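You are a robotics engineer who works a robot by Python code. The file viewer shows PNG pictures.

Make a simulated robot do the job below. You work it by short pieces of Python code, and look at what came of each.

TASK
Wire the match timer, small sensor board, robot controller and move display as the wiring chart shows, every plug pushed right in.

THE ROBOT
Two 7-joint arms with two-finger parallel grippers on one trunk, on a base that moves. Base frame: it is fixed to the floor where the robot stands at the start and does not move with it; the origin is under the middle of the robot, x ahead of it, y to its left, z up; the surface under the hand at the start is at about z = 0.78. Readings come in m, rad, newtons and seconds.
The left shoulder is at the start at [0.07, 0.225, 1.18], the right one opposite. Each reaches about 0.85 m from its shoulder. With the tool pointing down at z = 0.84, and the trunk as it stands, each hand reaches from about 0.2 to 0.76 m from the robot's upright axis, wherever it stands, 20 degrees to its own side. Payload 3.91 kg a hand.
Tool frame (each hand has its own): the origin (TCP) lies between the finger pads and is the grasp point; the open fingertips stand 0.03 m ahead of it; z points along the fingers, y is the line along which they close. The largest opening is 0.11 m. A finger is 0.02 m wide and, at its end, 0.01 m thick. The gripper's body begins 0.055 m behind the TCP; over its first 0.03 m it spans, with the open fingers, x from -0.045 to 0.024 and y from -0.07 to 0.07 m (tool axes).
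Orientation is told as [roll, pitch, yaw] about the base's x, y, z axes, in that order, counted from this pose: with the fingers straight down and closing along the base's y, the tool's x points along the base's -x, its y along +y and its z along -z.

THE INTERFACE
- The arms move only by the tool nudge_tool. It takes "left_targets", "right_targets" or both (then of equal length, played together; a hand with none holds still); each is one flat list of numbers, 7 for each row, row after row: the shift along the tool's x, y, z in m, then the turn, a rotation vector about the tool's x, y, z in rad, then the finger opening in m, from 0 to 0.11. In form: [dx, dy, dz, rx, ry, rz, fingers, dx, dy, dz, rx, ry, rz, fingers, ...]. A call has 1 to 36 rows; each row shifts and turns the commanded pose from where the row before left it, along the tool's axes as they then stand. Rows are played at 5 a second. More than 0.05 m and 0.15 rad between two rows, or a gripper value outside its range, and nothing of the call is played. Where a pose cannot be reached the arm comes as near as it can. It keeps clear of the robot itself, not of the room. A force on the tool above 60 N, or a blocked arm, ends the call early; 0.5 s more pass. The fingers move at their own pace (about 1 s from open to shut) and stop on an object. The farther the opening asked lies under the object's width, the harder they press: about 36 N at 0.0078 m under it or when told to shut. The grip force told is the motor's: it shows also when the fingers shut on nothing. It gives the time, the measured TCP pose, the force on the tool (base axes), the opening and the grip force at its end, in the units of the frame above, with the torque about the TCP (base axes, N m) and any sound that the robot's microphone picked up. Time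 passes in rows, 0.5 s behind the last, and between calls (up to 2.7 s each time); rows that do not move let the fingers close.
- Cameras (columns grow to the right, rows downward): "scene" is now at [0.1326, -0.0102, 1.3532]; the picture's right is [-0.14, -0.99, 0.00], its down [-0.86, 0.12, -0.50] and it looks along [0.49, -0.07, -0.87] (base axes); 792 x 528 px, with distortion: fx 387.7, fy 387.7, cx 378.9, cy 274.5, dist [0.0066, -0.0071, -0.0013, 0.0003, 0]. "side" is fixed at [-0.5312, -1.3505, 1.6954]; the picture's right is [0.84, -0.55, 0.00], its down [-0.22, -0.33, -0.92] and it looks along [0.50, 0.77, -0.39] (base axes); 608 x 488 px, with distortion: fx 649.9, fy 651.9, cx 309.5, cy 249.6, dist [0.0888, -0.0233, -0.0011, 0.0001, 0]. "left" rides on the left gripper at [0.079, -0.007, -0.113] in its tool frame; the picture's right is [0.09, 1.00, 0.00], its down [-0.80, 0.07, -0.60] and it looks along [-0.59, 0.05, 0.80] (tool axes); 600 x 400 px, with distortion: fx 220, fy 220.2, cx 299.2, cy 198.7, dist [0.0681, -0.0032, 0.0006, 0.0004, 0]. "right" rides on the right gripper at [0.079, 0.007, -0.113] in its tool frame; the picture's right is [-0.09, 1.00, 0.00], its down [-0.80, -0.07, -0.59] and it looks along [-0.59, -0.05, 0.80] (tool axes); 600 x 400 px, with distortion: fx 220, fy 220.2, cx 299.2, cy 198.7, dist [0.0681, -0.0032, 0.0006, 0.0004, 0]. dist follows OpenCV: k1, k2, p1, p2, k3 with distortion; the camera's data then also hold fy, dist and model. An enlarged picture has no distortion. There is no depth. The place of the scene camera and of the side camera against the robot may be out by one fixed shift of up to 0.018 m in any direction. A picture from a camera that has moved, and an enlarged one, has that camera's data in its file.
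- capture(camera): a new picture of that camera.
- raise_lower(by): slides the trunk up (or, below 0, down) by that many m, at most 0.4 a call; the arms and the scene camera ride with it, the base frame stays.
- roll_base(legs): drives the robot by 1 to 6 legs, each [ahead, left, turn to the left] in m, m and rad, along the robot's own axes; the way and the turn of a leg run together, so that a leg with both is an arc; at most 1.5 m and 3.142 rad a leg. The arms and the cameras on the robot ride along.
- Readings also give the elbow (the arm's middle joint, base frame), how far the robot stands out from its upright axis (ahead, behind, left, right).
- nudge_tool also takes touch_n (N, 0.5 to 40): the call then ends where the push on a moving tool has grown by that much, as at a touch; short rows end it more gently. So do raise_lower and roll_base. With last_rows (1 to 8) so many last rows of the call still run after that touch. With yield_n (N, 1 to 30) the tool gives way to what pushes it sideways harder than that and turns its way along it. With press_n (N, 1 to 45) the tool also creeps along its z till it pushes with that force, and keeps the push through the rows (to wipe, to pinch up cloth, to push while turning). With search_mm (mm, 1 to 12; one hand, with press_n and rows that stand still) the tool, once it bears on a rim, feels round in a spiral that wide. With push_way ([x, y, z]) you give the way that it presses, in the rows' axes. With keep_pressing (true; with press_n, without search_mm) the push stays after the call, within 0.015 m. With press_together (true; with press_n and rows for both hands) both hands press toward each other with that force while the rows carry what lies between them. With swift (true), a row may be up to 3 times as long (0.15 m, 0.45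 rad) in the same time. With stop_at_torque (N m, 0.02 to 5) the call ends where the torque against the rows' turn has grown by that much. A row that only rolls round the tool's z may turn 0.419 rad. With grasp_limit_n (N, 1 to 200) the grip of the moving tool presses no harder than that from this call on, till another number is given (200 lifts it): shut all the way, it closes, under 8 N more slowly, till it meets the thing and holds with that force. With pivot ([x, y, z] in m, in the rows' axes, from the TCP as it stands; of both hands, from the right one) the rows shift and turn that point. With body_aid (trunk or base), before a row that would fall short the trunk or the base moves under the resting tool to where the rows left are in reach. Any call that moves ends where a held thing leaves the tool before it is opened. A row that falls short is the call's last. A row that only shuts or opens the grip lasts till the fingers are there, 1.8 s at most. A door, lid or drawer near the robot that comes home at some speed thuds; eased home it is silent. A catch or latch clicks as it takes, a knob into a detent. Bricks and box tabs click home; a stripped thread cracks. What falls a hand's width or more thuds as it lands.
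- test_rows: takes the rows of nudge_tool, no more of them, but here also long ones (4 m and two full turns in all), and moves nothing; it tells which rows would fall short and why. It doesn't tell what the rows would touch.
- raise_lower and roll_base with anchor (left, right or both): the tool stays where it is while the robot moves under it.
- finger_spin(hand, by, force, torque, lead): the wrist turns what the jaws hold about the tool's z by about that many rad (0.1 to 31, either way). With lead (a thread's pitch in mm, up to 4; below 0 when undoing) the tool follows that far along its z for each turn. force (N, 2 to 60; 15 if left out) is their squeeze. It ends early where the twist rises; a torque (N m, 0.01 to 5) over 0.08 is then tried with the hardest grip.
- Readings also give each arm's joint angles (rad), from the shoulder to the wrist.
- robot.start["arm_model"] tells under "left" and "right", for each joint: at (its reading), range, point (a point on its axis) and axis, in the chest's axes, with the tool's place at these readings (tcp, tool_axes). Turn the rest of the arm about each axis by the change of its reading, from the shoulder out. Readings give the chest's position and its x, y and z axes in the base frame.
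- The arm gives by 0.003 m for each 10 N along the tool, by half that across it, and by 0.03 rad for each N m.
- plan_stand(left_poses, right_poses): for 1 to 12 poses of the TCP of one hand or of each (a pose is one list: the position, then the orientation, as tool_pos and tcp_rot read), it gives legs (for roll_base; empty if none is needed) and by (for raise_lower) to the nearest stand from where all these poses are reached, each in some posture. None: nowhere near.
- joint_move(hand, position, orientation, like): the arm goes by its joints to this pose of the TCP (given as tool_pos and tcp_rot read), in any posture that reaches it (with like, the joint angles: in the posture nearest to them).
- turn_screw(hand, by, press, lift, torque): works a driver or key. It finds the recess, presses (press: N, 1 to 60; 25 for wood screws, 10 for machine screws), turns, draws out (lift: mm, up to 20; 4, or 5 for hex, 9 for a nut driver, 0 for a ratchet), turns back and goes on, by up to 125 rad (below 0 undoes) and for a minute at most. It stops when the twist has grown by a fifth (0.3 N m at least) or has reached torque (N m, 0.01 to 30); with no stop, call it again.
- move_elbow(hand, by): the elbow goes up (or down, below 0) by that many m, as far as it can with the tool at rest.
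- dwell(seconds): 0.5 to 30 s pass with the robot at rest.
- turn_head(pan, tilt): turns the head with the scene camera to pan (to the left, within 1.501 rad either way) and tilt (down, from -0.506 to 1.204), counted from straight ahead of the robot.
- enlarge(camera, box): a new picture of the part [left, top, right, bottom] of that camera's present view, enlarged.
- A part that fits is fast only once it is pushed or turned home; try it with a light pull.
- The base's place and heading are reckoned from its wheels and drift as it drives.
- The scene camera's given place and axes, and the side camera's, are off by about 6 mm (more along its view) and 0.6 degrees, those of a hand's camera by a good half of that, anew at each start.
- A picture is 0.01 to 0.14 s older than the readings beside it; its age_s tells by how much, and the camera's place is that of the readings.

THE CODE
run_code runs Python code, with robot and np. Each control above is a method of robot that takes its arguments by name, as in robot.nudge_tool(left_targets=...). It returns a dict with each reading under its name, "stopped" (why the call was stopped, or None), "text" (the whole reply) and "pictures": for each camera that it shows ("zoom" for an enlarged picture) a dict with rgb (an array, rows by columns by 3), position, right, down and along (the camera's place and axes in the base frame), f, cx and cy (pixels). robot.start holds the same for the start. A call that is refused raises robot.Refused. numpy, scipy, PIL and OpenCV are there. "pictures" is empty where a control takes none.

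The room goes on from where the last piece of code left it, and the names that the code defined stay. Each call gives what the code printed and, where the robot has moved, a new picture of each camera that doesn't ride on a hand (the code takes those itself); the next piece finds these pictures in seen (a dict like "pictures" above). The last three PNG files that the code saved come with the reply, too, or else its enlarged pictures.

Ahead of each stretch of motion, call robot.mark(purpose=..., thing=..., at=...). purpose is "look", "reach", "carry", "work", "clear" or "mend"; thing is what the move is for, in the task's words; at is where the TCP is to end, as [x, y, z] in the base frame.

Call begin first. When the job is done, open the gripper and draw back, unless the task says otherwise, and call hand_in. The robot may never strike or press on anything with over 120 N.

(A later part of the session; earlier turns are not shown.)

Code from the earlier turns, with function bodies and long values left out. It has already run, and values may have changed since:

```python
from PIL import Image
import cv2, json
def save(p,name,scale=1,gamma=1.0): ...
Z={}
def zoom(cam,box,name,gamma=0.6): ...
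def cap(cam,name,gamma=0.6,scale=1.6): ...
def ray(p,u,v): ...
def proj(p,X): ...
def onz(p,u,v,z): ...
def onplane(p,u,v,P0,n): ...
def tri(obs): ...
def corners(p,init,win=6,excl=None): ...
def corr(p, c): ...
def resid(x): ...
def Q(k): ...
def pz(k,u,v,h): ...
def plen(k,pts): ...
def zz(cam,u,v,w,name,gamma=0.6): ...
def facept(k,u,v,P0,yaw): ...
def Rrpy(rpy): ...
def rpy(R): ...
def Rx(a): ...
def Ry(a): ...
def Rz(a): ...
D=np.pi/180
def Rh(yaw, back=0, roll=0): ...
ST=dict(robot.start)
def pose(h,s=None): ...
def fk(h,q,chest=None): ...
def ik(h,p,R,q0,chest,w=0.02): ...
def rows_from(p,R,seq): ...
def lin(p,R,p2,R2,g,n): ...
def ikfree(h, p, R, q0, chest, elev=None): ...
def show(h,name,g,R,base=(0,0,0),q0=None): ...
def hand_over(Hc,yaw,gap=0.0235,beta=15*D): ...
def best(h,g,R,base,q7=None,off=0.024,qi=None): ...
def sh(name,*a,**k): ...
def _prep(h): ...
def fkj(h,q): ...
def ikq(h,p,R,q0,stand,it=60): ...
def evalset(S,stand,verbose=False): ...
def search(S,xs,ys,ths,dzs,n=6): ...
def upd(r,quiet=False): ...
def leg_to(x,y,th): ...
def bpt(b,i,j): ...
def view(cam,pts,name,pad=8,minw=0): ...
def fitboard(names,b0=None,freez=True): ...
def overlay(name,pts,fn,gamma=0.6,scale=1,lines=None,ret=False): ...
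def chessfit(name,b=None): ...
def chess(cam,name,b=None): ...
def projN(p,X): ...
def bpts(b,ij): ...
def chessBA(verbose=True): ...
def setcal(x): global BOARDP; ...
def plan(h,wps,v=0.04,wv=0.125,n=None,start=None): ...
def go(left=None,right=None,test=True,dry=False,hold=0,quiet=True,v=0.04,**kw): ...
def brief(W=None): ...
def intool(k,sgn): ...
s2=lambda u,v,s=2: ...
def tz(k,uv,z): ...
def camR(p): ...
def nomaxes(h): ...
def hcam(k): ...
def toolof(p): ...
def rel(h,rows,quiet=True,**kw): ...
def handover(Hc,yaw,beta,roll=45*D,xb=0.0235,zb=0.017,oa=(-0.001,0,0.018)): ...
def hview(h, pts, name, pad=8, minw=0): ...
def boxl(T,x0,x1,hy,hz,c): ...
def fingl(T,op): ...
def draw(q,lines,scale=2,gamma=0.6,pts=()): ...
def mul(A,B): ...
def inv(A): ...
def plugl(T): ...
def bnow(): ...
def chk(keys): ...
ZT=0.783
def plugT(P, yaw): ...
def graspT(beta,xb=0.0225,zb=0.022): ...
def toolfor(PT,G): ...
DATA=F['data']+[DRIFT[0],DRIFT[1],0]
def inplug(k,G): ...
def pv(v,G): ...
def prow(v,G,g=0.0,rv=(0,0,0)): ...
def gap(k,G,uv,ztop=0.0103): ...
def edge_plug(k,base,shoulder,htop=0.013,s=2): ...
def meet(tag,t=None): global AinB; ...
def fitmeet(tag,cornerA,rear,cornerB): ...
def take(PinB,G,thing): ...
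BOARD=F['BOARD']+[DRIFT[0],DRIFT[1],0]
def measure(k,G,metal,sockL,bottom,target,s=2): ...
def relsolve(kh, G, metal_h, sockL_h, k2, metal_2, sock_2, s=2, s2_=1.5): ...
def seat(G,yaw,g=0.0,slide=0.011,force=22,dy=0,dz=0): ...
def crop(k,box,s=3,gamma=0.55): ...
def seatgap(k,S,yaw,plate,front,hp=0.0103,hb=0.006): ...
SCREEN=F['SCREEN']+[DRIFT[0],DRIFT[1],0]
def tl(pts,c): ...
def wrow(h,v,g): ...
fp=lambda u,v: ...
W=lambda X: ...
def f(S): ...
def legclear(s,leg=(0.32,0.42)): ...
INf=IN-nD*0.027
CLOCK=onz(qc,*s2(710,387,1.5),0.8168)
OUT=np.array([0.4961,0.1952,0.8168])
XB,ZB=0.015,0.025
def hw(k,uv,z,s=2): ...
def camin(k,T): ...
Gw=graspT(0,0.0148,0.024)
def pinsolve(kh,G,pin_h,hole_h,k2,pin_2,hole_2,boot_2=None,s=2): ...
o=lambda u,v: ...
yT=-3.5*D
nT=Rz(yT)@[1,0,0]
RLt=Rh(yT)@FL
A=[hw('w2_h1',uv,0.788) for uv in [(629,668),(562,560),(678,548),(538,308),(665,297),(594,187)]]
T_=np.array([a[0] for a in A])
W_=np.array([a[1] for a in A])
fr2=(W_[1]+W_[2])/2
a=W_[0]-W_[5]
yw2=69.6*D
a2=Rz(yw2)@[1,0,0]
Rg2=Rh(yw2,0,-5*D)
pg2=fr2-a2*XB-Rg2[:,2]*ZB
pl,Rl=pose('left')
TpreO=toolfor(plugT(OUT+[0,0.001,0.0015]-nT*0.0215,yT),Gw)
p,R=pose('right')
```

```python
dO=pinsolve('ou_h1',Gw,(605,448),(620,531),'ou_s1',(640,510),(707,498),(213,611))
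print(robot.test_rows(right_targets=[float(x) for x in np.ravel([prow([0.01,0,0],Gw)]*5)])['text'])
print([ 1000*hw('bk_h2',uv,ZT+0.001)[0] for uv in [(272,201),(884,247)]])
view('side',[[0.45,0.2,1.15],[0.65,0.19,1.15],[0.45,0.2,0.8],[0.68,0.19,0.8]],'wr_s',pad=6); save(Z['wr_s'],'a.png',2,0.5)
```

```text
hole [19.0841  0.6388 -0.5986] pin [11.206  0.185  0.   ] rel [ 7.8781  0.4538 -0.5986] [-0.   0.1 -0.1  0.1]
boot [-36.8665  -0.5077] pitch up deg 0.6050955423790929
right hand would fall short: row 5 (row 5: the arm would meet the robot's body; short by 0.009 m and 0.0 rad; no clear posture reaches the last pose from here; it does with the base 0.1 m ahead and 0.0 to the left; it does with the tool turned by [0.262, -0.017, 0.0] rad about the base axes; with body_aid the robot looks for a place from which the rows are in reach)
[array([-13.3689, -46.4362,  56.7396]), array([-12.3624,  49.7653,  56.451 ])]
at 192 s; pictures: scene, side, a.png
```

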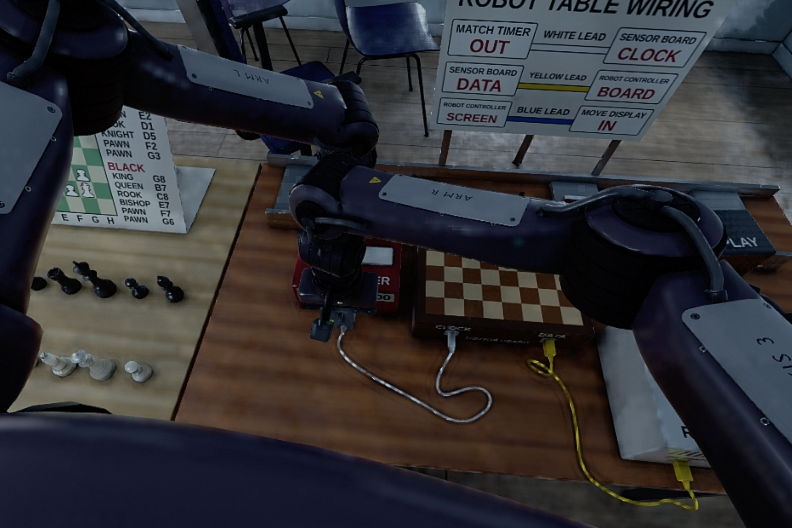

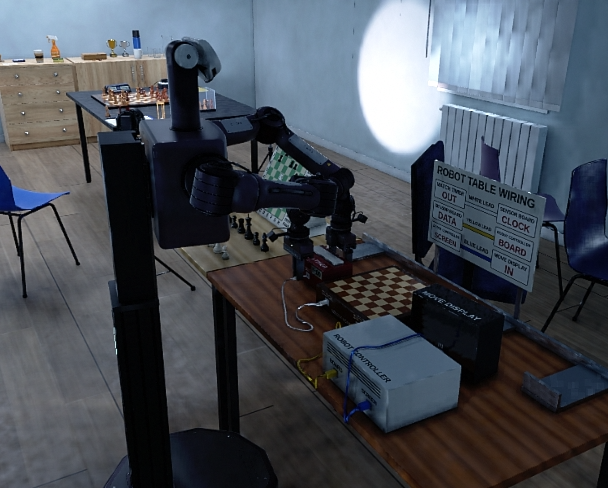

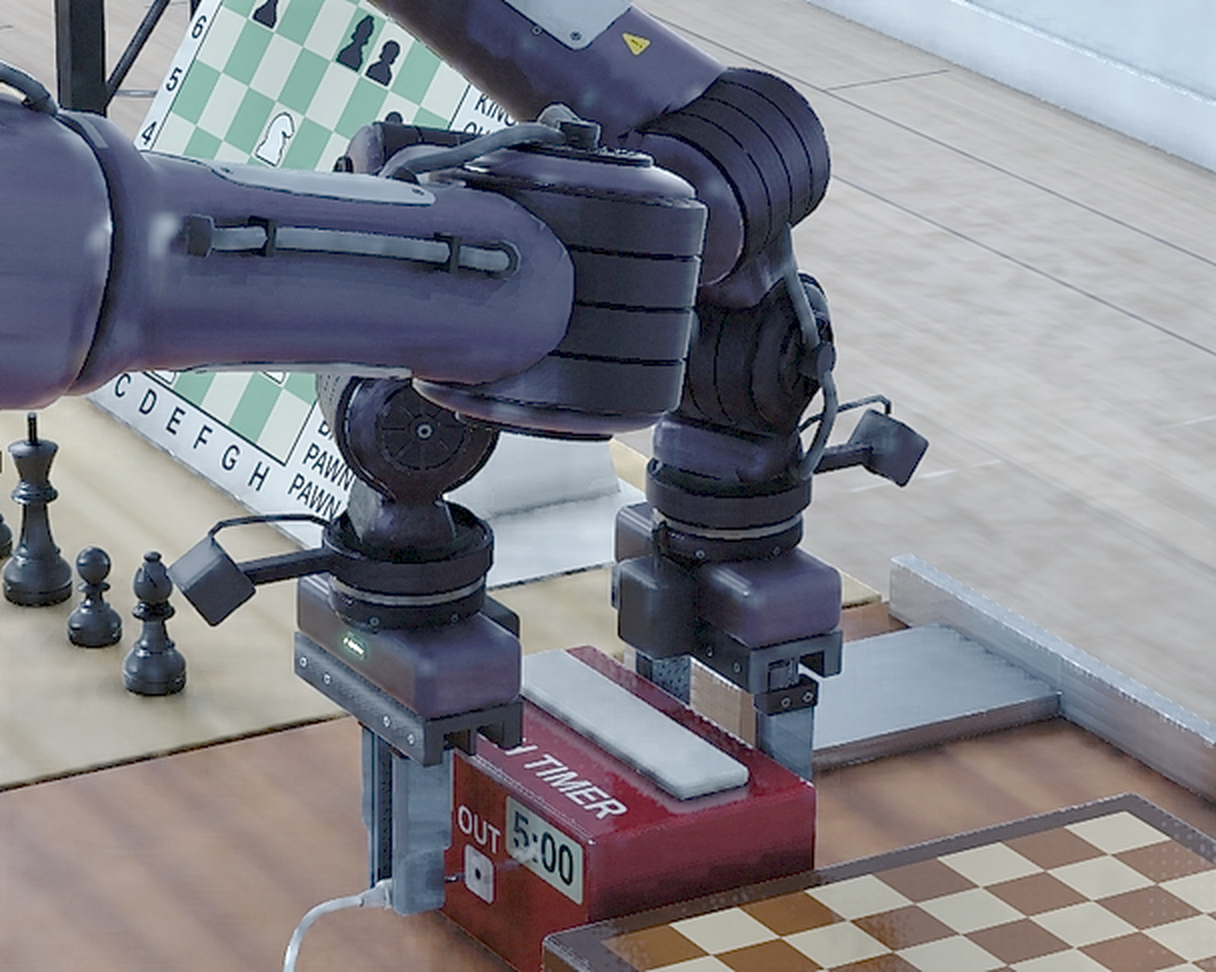

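```python
robot.mark(purpose="work",thing="push the white plug into OUT",at=(pose('right')[0]+nT*0.025).tolist())
pC0=mul(pose('right'),Gw)[0]; pL0=pose('left')[0]
r=rel('right',[prow([0.0025,dO[1],dO[2]],Gw)]+[prow([0.003,0,0],Gw)]*4,touch_n=9)
w=Rz(yT).T@(mul(pose('right'),Gw)[0]-pC0); print('slid',w)
hview('right',[[-0.045,-0.012,0.015],[0.0,0.012,0.03],[-0.035,0,0.05]],'ou_h2',pad=4); save(Z['ou_h2'],'a.png',2,0.6)
view('side',[OUT+[-0.04,0,0.018],OUT+[0.01,0,-0.014]],'ou_s2',pad=3); save(Z['ou_s2'],'b.png',2,0.6)
```

```text
left: p [0.6176 0.1912 0.8409] rpy [ -0.2   0.  176.3] F [1.3, -0.7, 0.4] T [-0.01, 0.05, 0.02] open 0.0802 grip 0.2 q [ 1.66  0.42 -2.21  1.35 -0.99  0.2  -0.42]
right: p [0.4756 0.1984 0.8417] rpy [-0.3  0.7 -3.9] F [-3.9, -0.9, 0.3] T [-0.02, 0.07, -0.02] open 0.0104 grip 35.7 q [ 1.33 -0.28 -1.76  1.07 -1.36 -0.14  2.75]
  t 193.5 stopped: None
  | ["right joints allow a turn about the tool's z of: [0.349, -2.094]"]
slid [ 0.0134  0.0019 -0.0005]
at 194 s; pictures: scene, side, a.png, b.png
```

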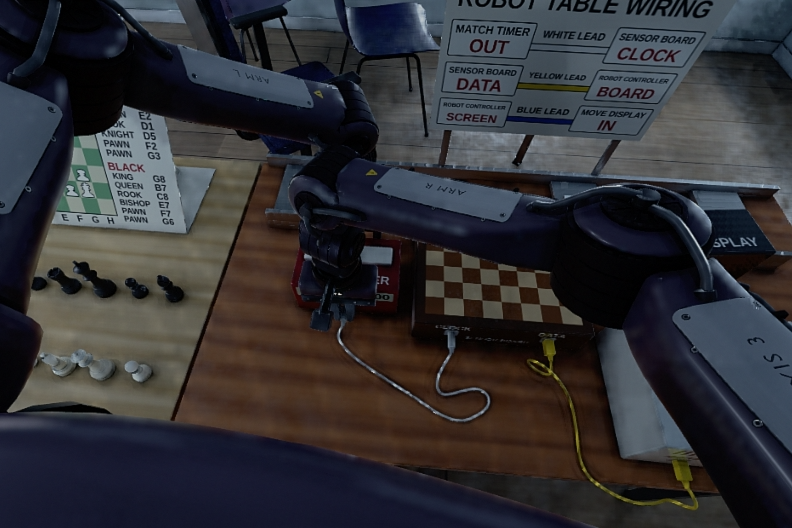

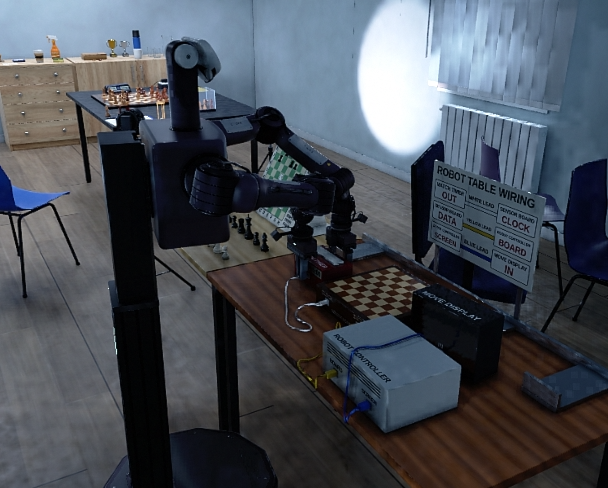

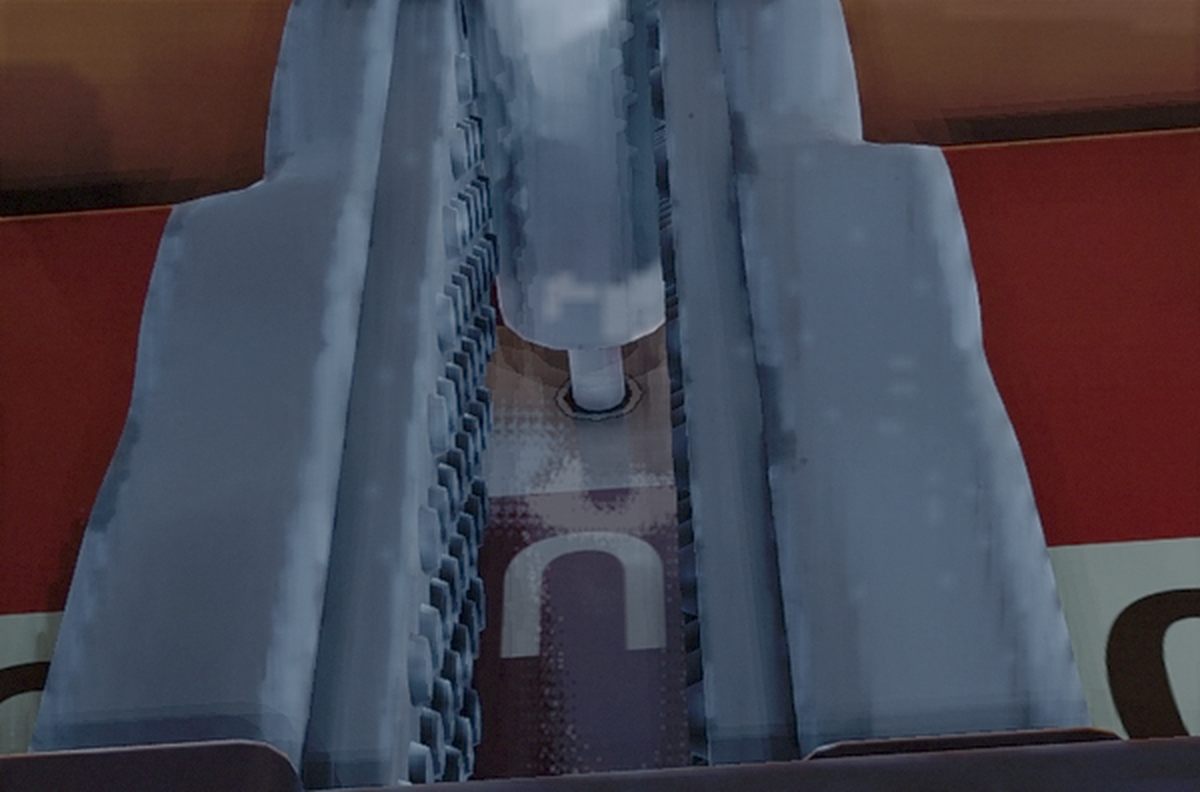

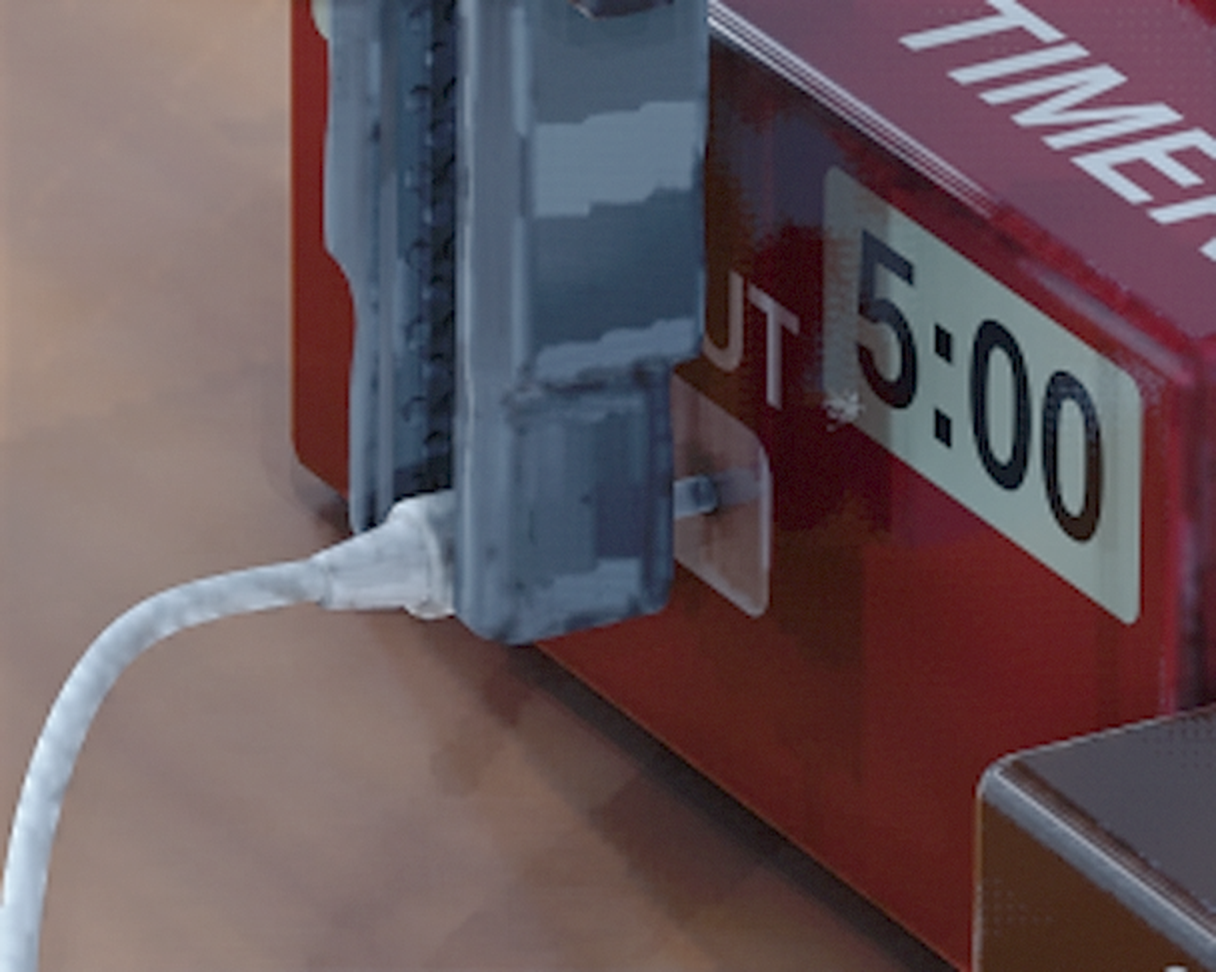

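```python
r=rel('right',[prow([0,0,0],Gw)]*8,press_n=18,push_way=pv([1,0,0],Gw).tolist())
print('in all',Rz(yT).T@(mul(pose('right'),Gw)[0]-pC0),'left',pose('left')[0]-pL0)
hview('right',[[-0.045,-0.012,0.015],[0.0,0.012,0.03],[-0.035,0,0.05]],'ou_h3',pad=4); save(Z['ou_h3'],'a.png',2,0.6)
view('side',[[0.45,0.2,0.95],[0.65,0.19,0.95],[0.45,0.2,0.8],[0.68,0.19,0.8]],'wr_s2',pad=6); save(Z['wr_s2'],'b.png',2,0.5)
```

```text
left: p [0.6202 0.192  0.8418] rpy [ -0.1   0.3 176.2] F [9.2, 0.9, -1.3] T [0.05, 0.05, -0.03] open 0.0802 grip 0.6 q [ 1.66  0.42 -2.21  1.34 -0.99  0.2  -0.43]
right: p [0.4849 0.1978 0.8427] rpy [-0.2  1.4 -3.6] F [-13.2, -1.1, 2.5] T [-0.01, 0.22, -0.03] open 0.0104 grip 36.1 q [ 1.4  -0.32 -1.86  1.03 -1.29  0.    2.75]
  t 195.5 stopped: None
  | ["right joints allow a turn about the tool's z of: [0.0, -1.047]", 'heard: snap']
in all [0.0224 0.002  0.0004] left [0.0027 0.0005 0.0012]
at 195 s; pictures: scene, side, a.png, b.png
```

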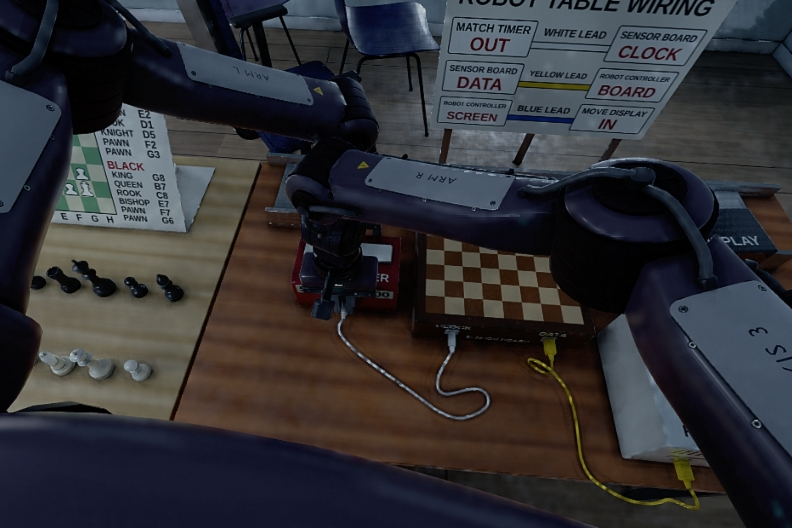

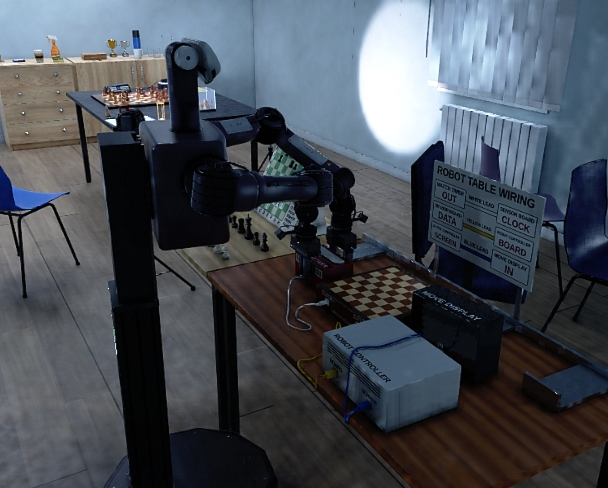

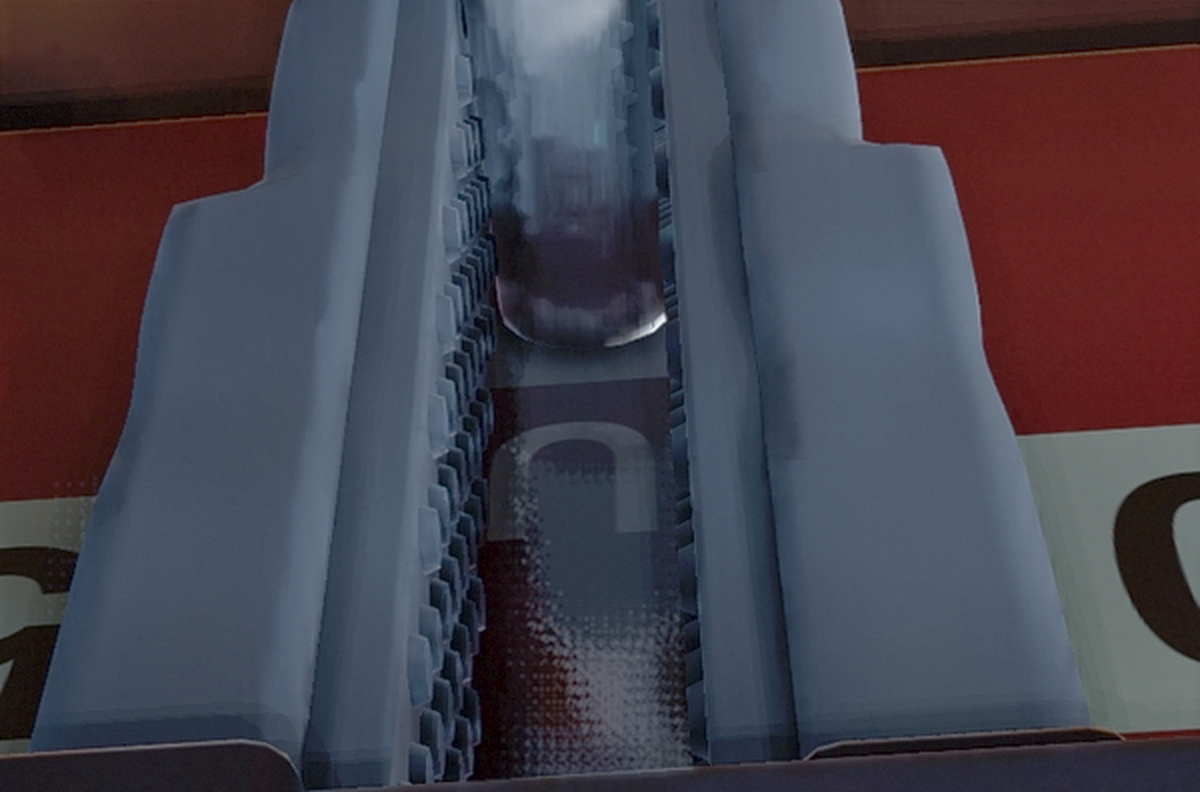

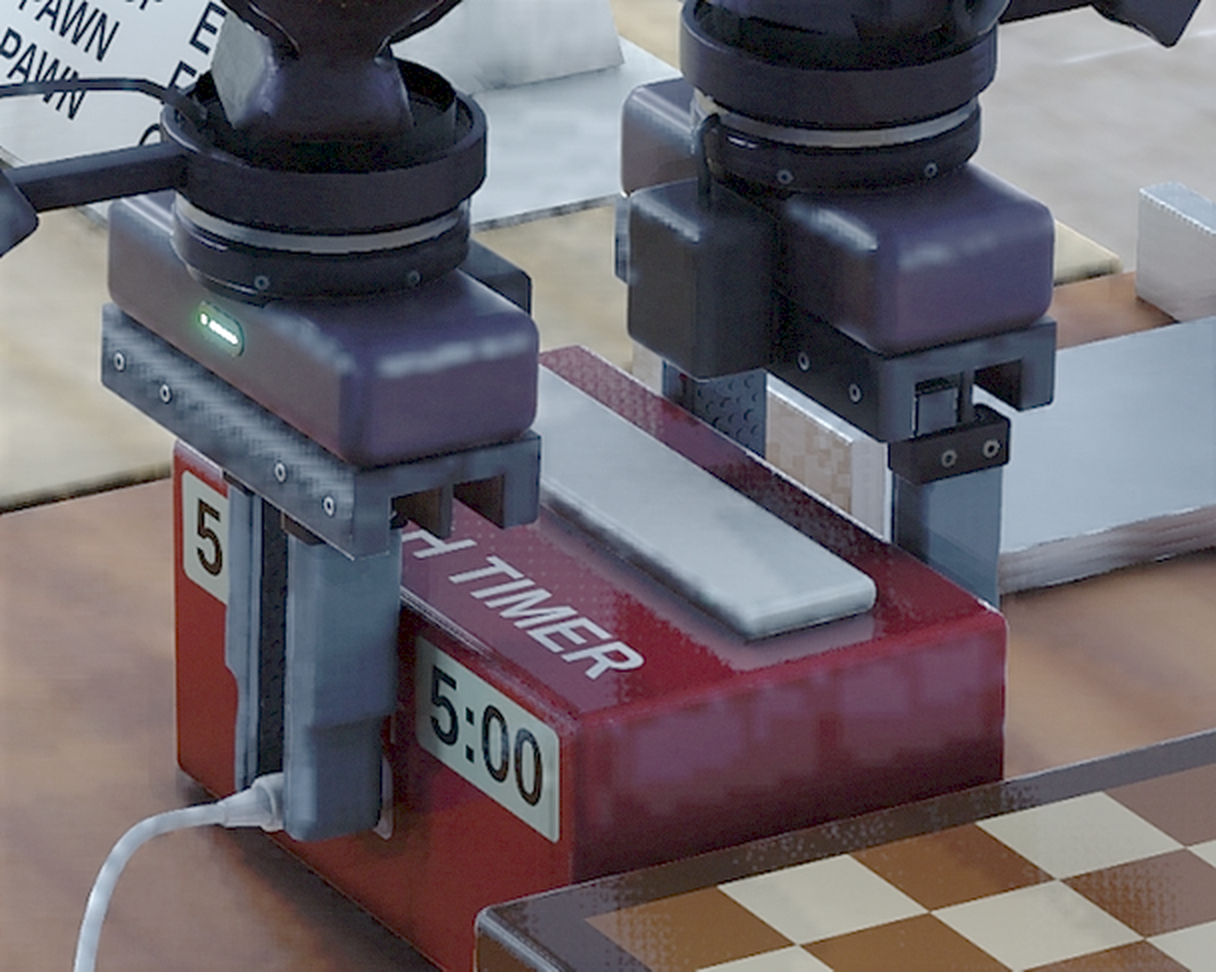

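```python
robot.mark(purpose="work",thing="light pull on the white plug in OUT",at=(pose('right')[0]-nT*0.003).tolist())
pS=mul(pose('right'),Gw)[0]
r=rel('right',[prow([-0.005,0,0],Gw),prow([-0.004,0,0],Gw),prow([-0.003,0,0],Gw),prow([0,0,0],Gw),prow([0,0,0],Gw)])
print('moved',Rz(yT).T@(mul(pose('right'),Gw)[0]-pS),ST.get('right_mean force'))
hview('right',[[-0.045,-0.012,0.015],[0.0,0.012,0.03],[-0.035,0,0.05]],'ou_h4',pad=4)
Image.fromarray(np.hstack([crop(k,(220,120,370,250),3,0.5) for k in['cl_h4','ou_h3','ou_h4']])).save('a.png')
```

```text
left: p [0.6177 0.191  0.8408] rpy [ -0.1  -0.1 176.2] F [0.6, -0.9, -1.0] T [-0.01, -0.01, 0.04] open 0.0801 grip 0.1 q [ 1.66  0.42 -2.21  1.35 -1.    0.2  -0.42]
right: p [0.4814 0.1988 0.842 ] rpy [-0.2  0.3 -3.7] F [1.5, 0.1, -2.6] T [0.01, 0.05, 0.03] open 0.0104 grip 35.9 q [ 1.4  -0.3  -1.86  1.08 -1.29 -0.03  2.79]
  t 196.5 stopped: None
  | ["right joints allow a turn about the tool's z of: [0.175, -1.396]"]
moved [-0.0031  0.0008 -0.0004] [1.34, -0.55, -3.02]
at 197 s; pictures: scene, side, a.png
```

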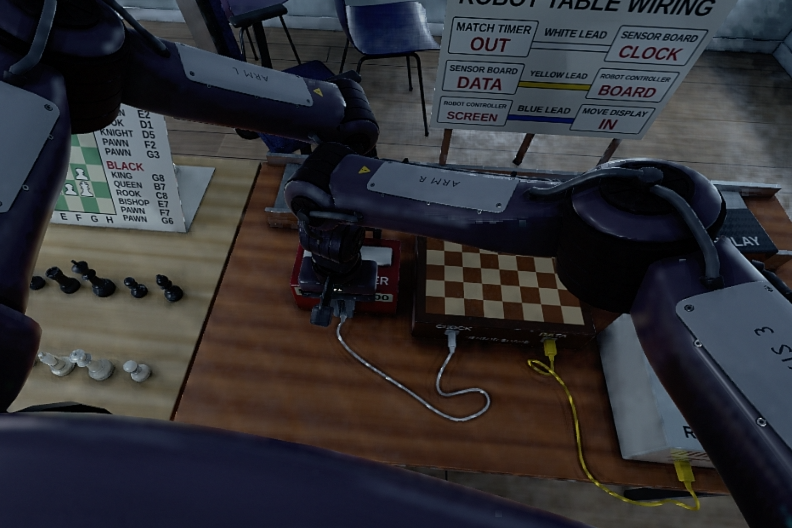

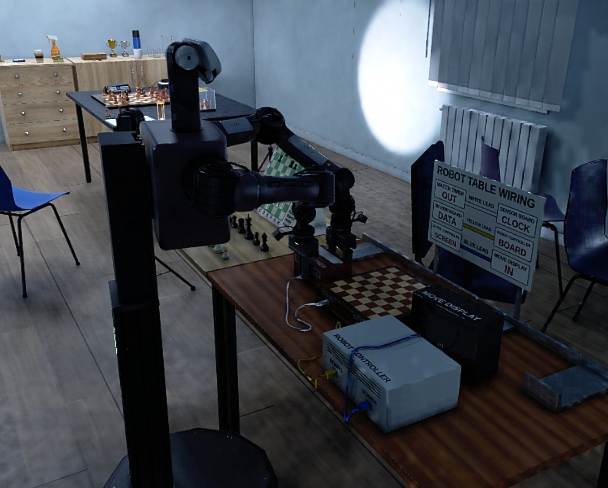

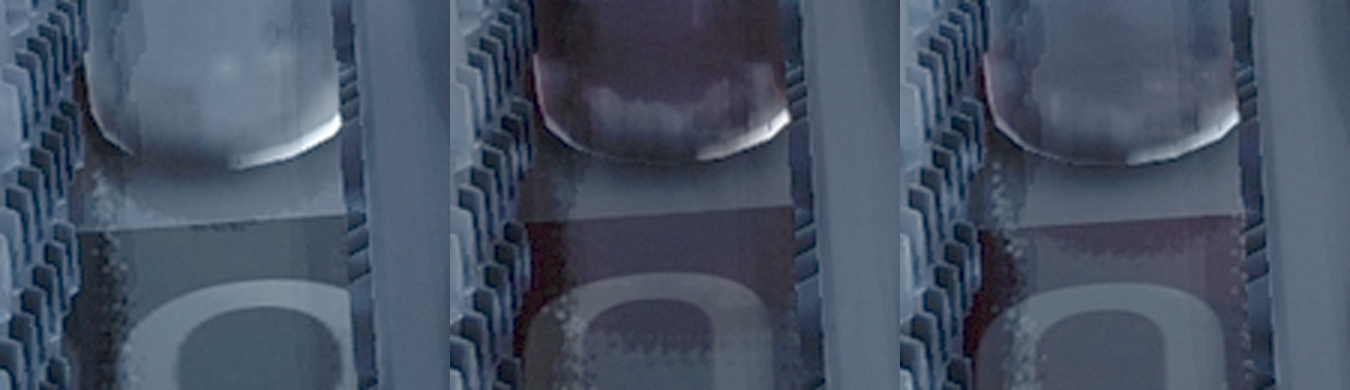

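```python
endR=np.array([0.43,0.06,0.985]); endL=np.array([0.58,0.27,0.99])
robot.mark(purpose="clear",thing="white plug in OUT and the match timer",at=endR.tolist())
r=rel('right',[prow([0.001,0,-0.001],Gw),prow([0,0,0],Gw,0.034)])
p,R=pose('right'); pl,Rl=pose('left')
r=go(right=[(p+[-0.005,0,0.03],R,0.034,0.02),(p+[-0.025,-0.02,0.085],Rh(3*D),0.06),(endR,Rh(15*D),0.08)],
     left=[(pl+[0.008,0,0.025],Rl,0.08,0.02),(pl+[0.008,0.005,0.085],Rl,0.08),(endL,Rh(-165*D),0.08)])
view('scene',[OUT+[-0.045,0.03,0.02],OUT+[0.008,-0.03,-0.015]],'f_out',pad=4); save(Z['f_out'],'a.png',1.5,0.6)
view('side',[OUT+[-0.04,0,0.018],OUT+[0.01,0,-0.014]],'f_out_s',pad=3); save(Z['f_out_s'],'b.png',2,0.6)
```

```text
left: p [0.6176 0.191  0.8409] rpy [ -0.1   0.  176.2] F [1.0, 0.7, 0.1] T [0.0, 0.01, 0.0] open 0.0801 grip 0.0 q [ 1.66  0.42 -2.21  1.35 -0.99  0.2  -0.42]
right: p [0.4811 0.1983 0.8406] rpy [-0.2  0.  -3.6] F [-0.2, 0.2, 0.1] T [0.01, -0.02, 0.0] open 0.0344 grip 0.0 q [ 1.4  -0.3  -1.86  1.09 -1.29 -0.04  2.79]
  t 197.6 stopped: None
  | ["right joints allow a turn about the tool's z of: [0.175, -1.396]"]
left: p [0.5794 0.2702 0.9887] rpy [   0.    -0.2 -164.9] F [-0.6, -0.4, -0.1] T [0.02, -0.01, 0.04] open 0.0801 grip 0.0 q [ 2.    0.8  -2.11  1.78 -1.29  0.24 -0.13] err(mm) [-0.6  0.2 -1.3] 0.0044
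right: p [0.4306 0.0591 0.9875] rpy [ 0.2  0.1 14.7] F [0.3, 0.2, 0.0] T [0.02, -0.04, 0.01] open 0.0799 grip 0.1 q [ 1.87  0.23 -1.85  1.87 -1.28  0.22  2.69] err(mm) [ 0.6 -0.9  2.5] 0.0057
  t 199.7 stopped: None
  rows 8 | ["left joints allow a turn about the tool's z of: [2.967, -3.142]", "right joints allow a turn about the tool's z of: [0.349, -5.934]"]
at 200 s; pictures: scene, side, a.png, b.png
```

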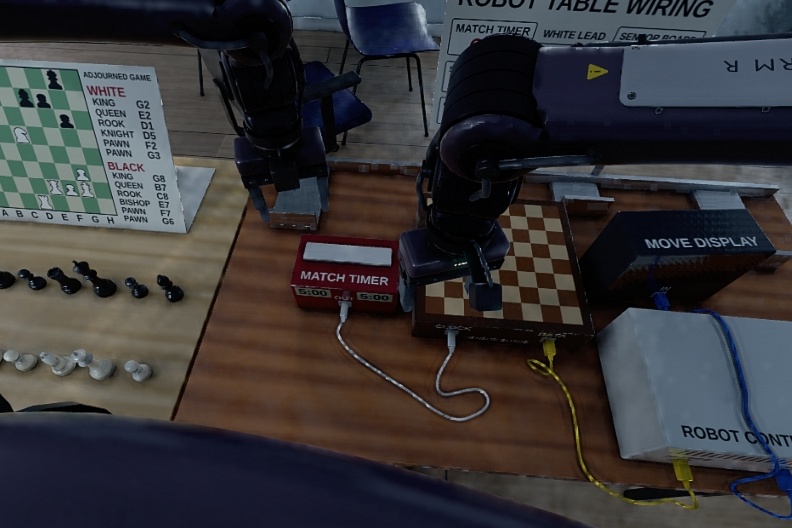

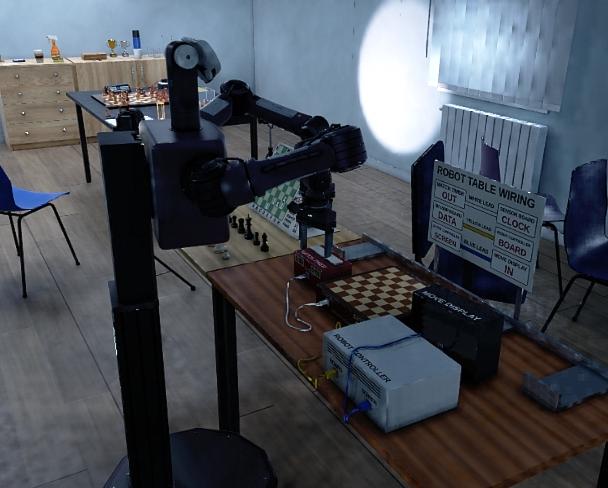

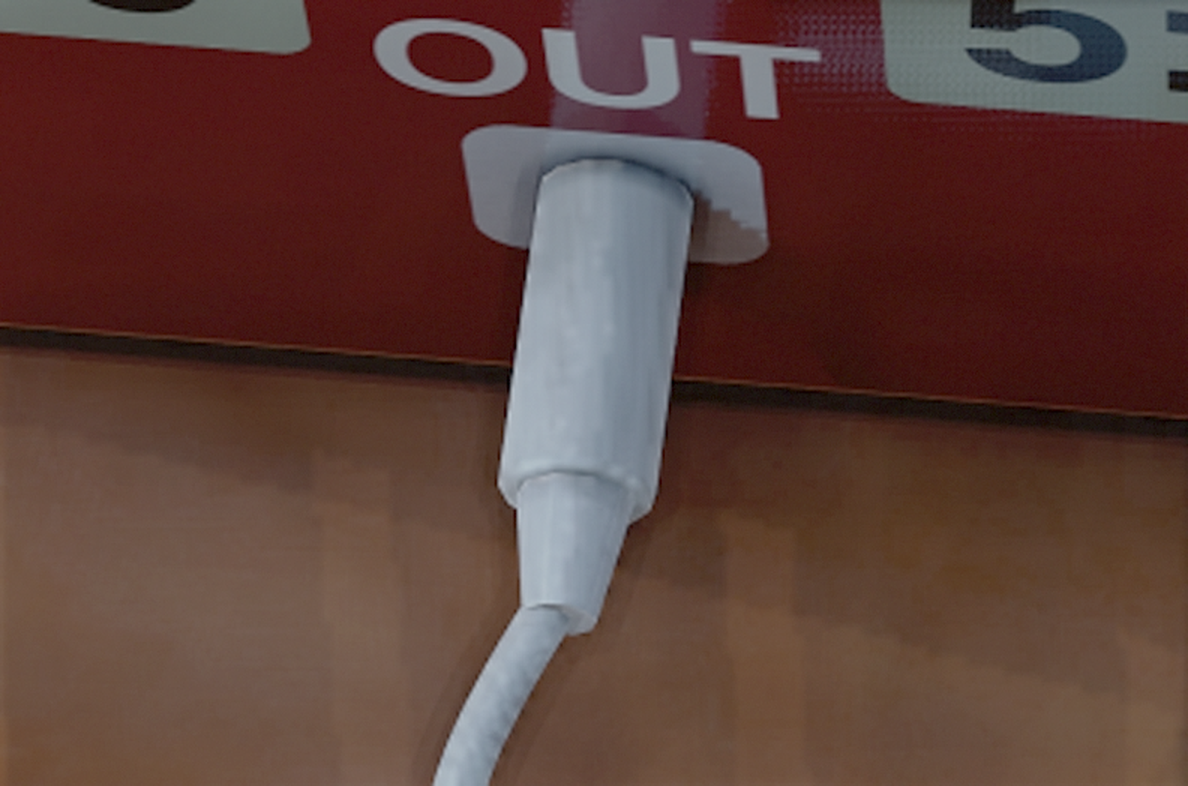

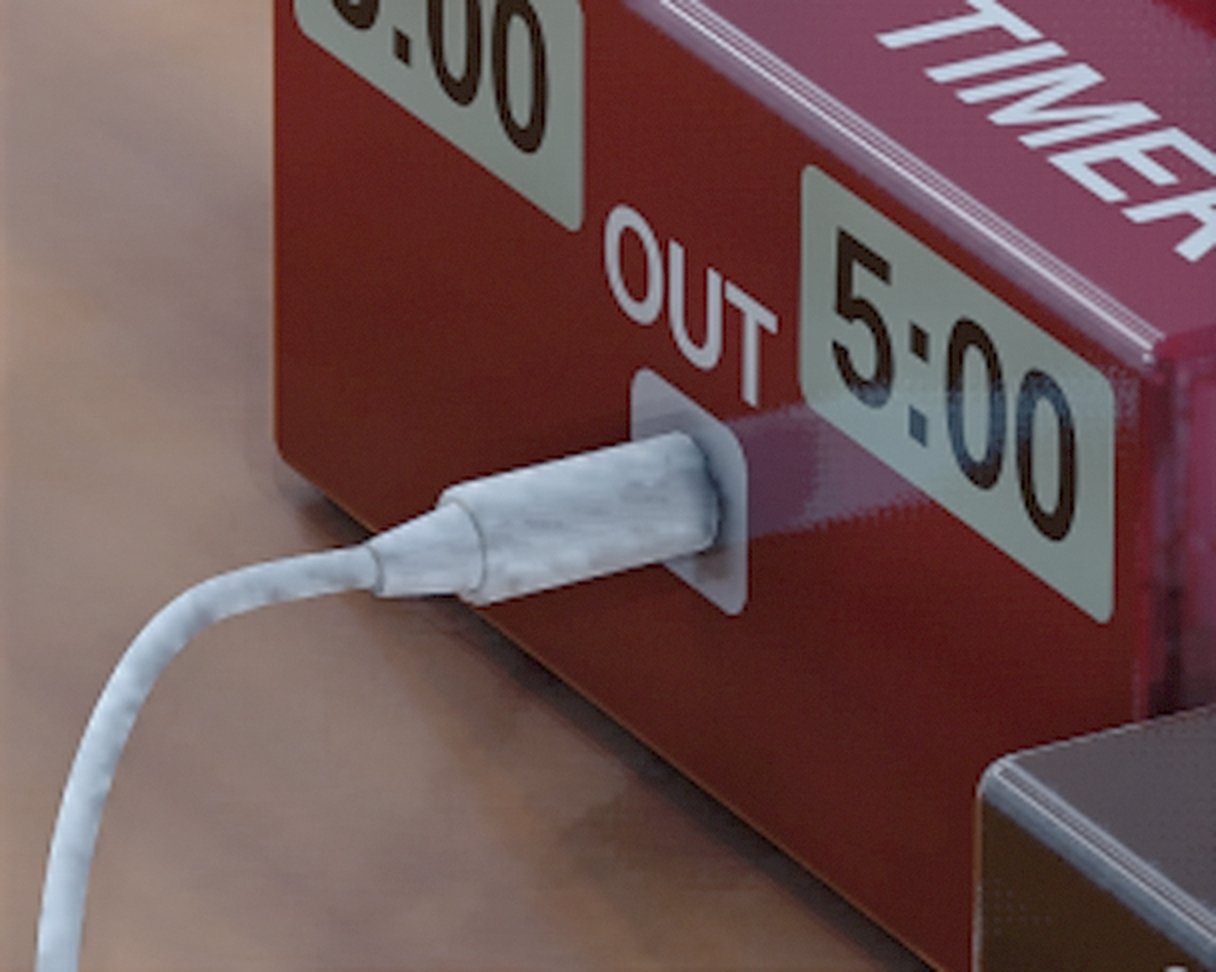

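```python
ims=[]
for nm,cam,S_ in [('OUT','scene',OUT),('CLOCK','scene',CLOCK),('DATA','scene',DATA+[0.001,-0.001,0]),('BOARD','side',BOARD),('SCREEN','side',SCREEN),('IN','scene',INf+[0.002,0,0])]:
    view(cam,[S_+[-0.035,0.02,0.018],S_+[0.01,-0.02,-0.014]],'fin_'+nm,pad=3)
    ims.append(cv2.resize((255*(np.asarray(Z['fin_'+nm]['rgb'])/255.)**0.5).astype(np.uint8),(750,520),interpolation=cv2.INTER_CUBIC))
Image.fromarray(np.vstack([np.hstack(ims[:2]),np.hstack(ims[2:4]),np.hstack(ims[4:])])).save('a.png')
now=robot.capture(camera='side')['pictures']['side']
g_=lambda p:cv2.resize((255*(np.asarray(p['rgb'])[130:470,180:608]/255.)**0.6).astype(np.uint8),None,fx=2,fy=2,interpolation=cv2.INTER_CUBIC)
Image.fromarray(np.vstack([g_(robot.start['pictures']['side']),g_(now)])).save('b.png')
p=robot.enlarge(camera='side',box=[420,150,560,300])['pictures']['zoom']; save(p,'c.png',1.5,0.7)
```

```text
at 200 s; pictures: a.png, b.png, c.png
```

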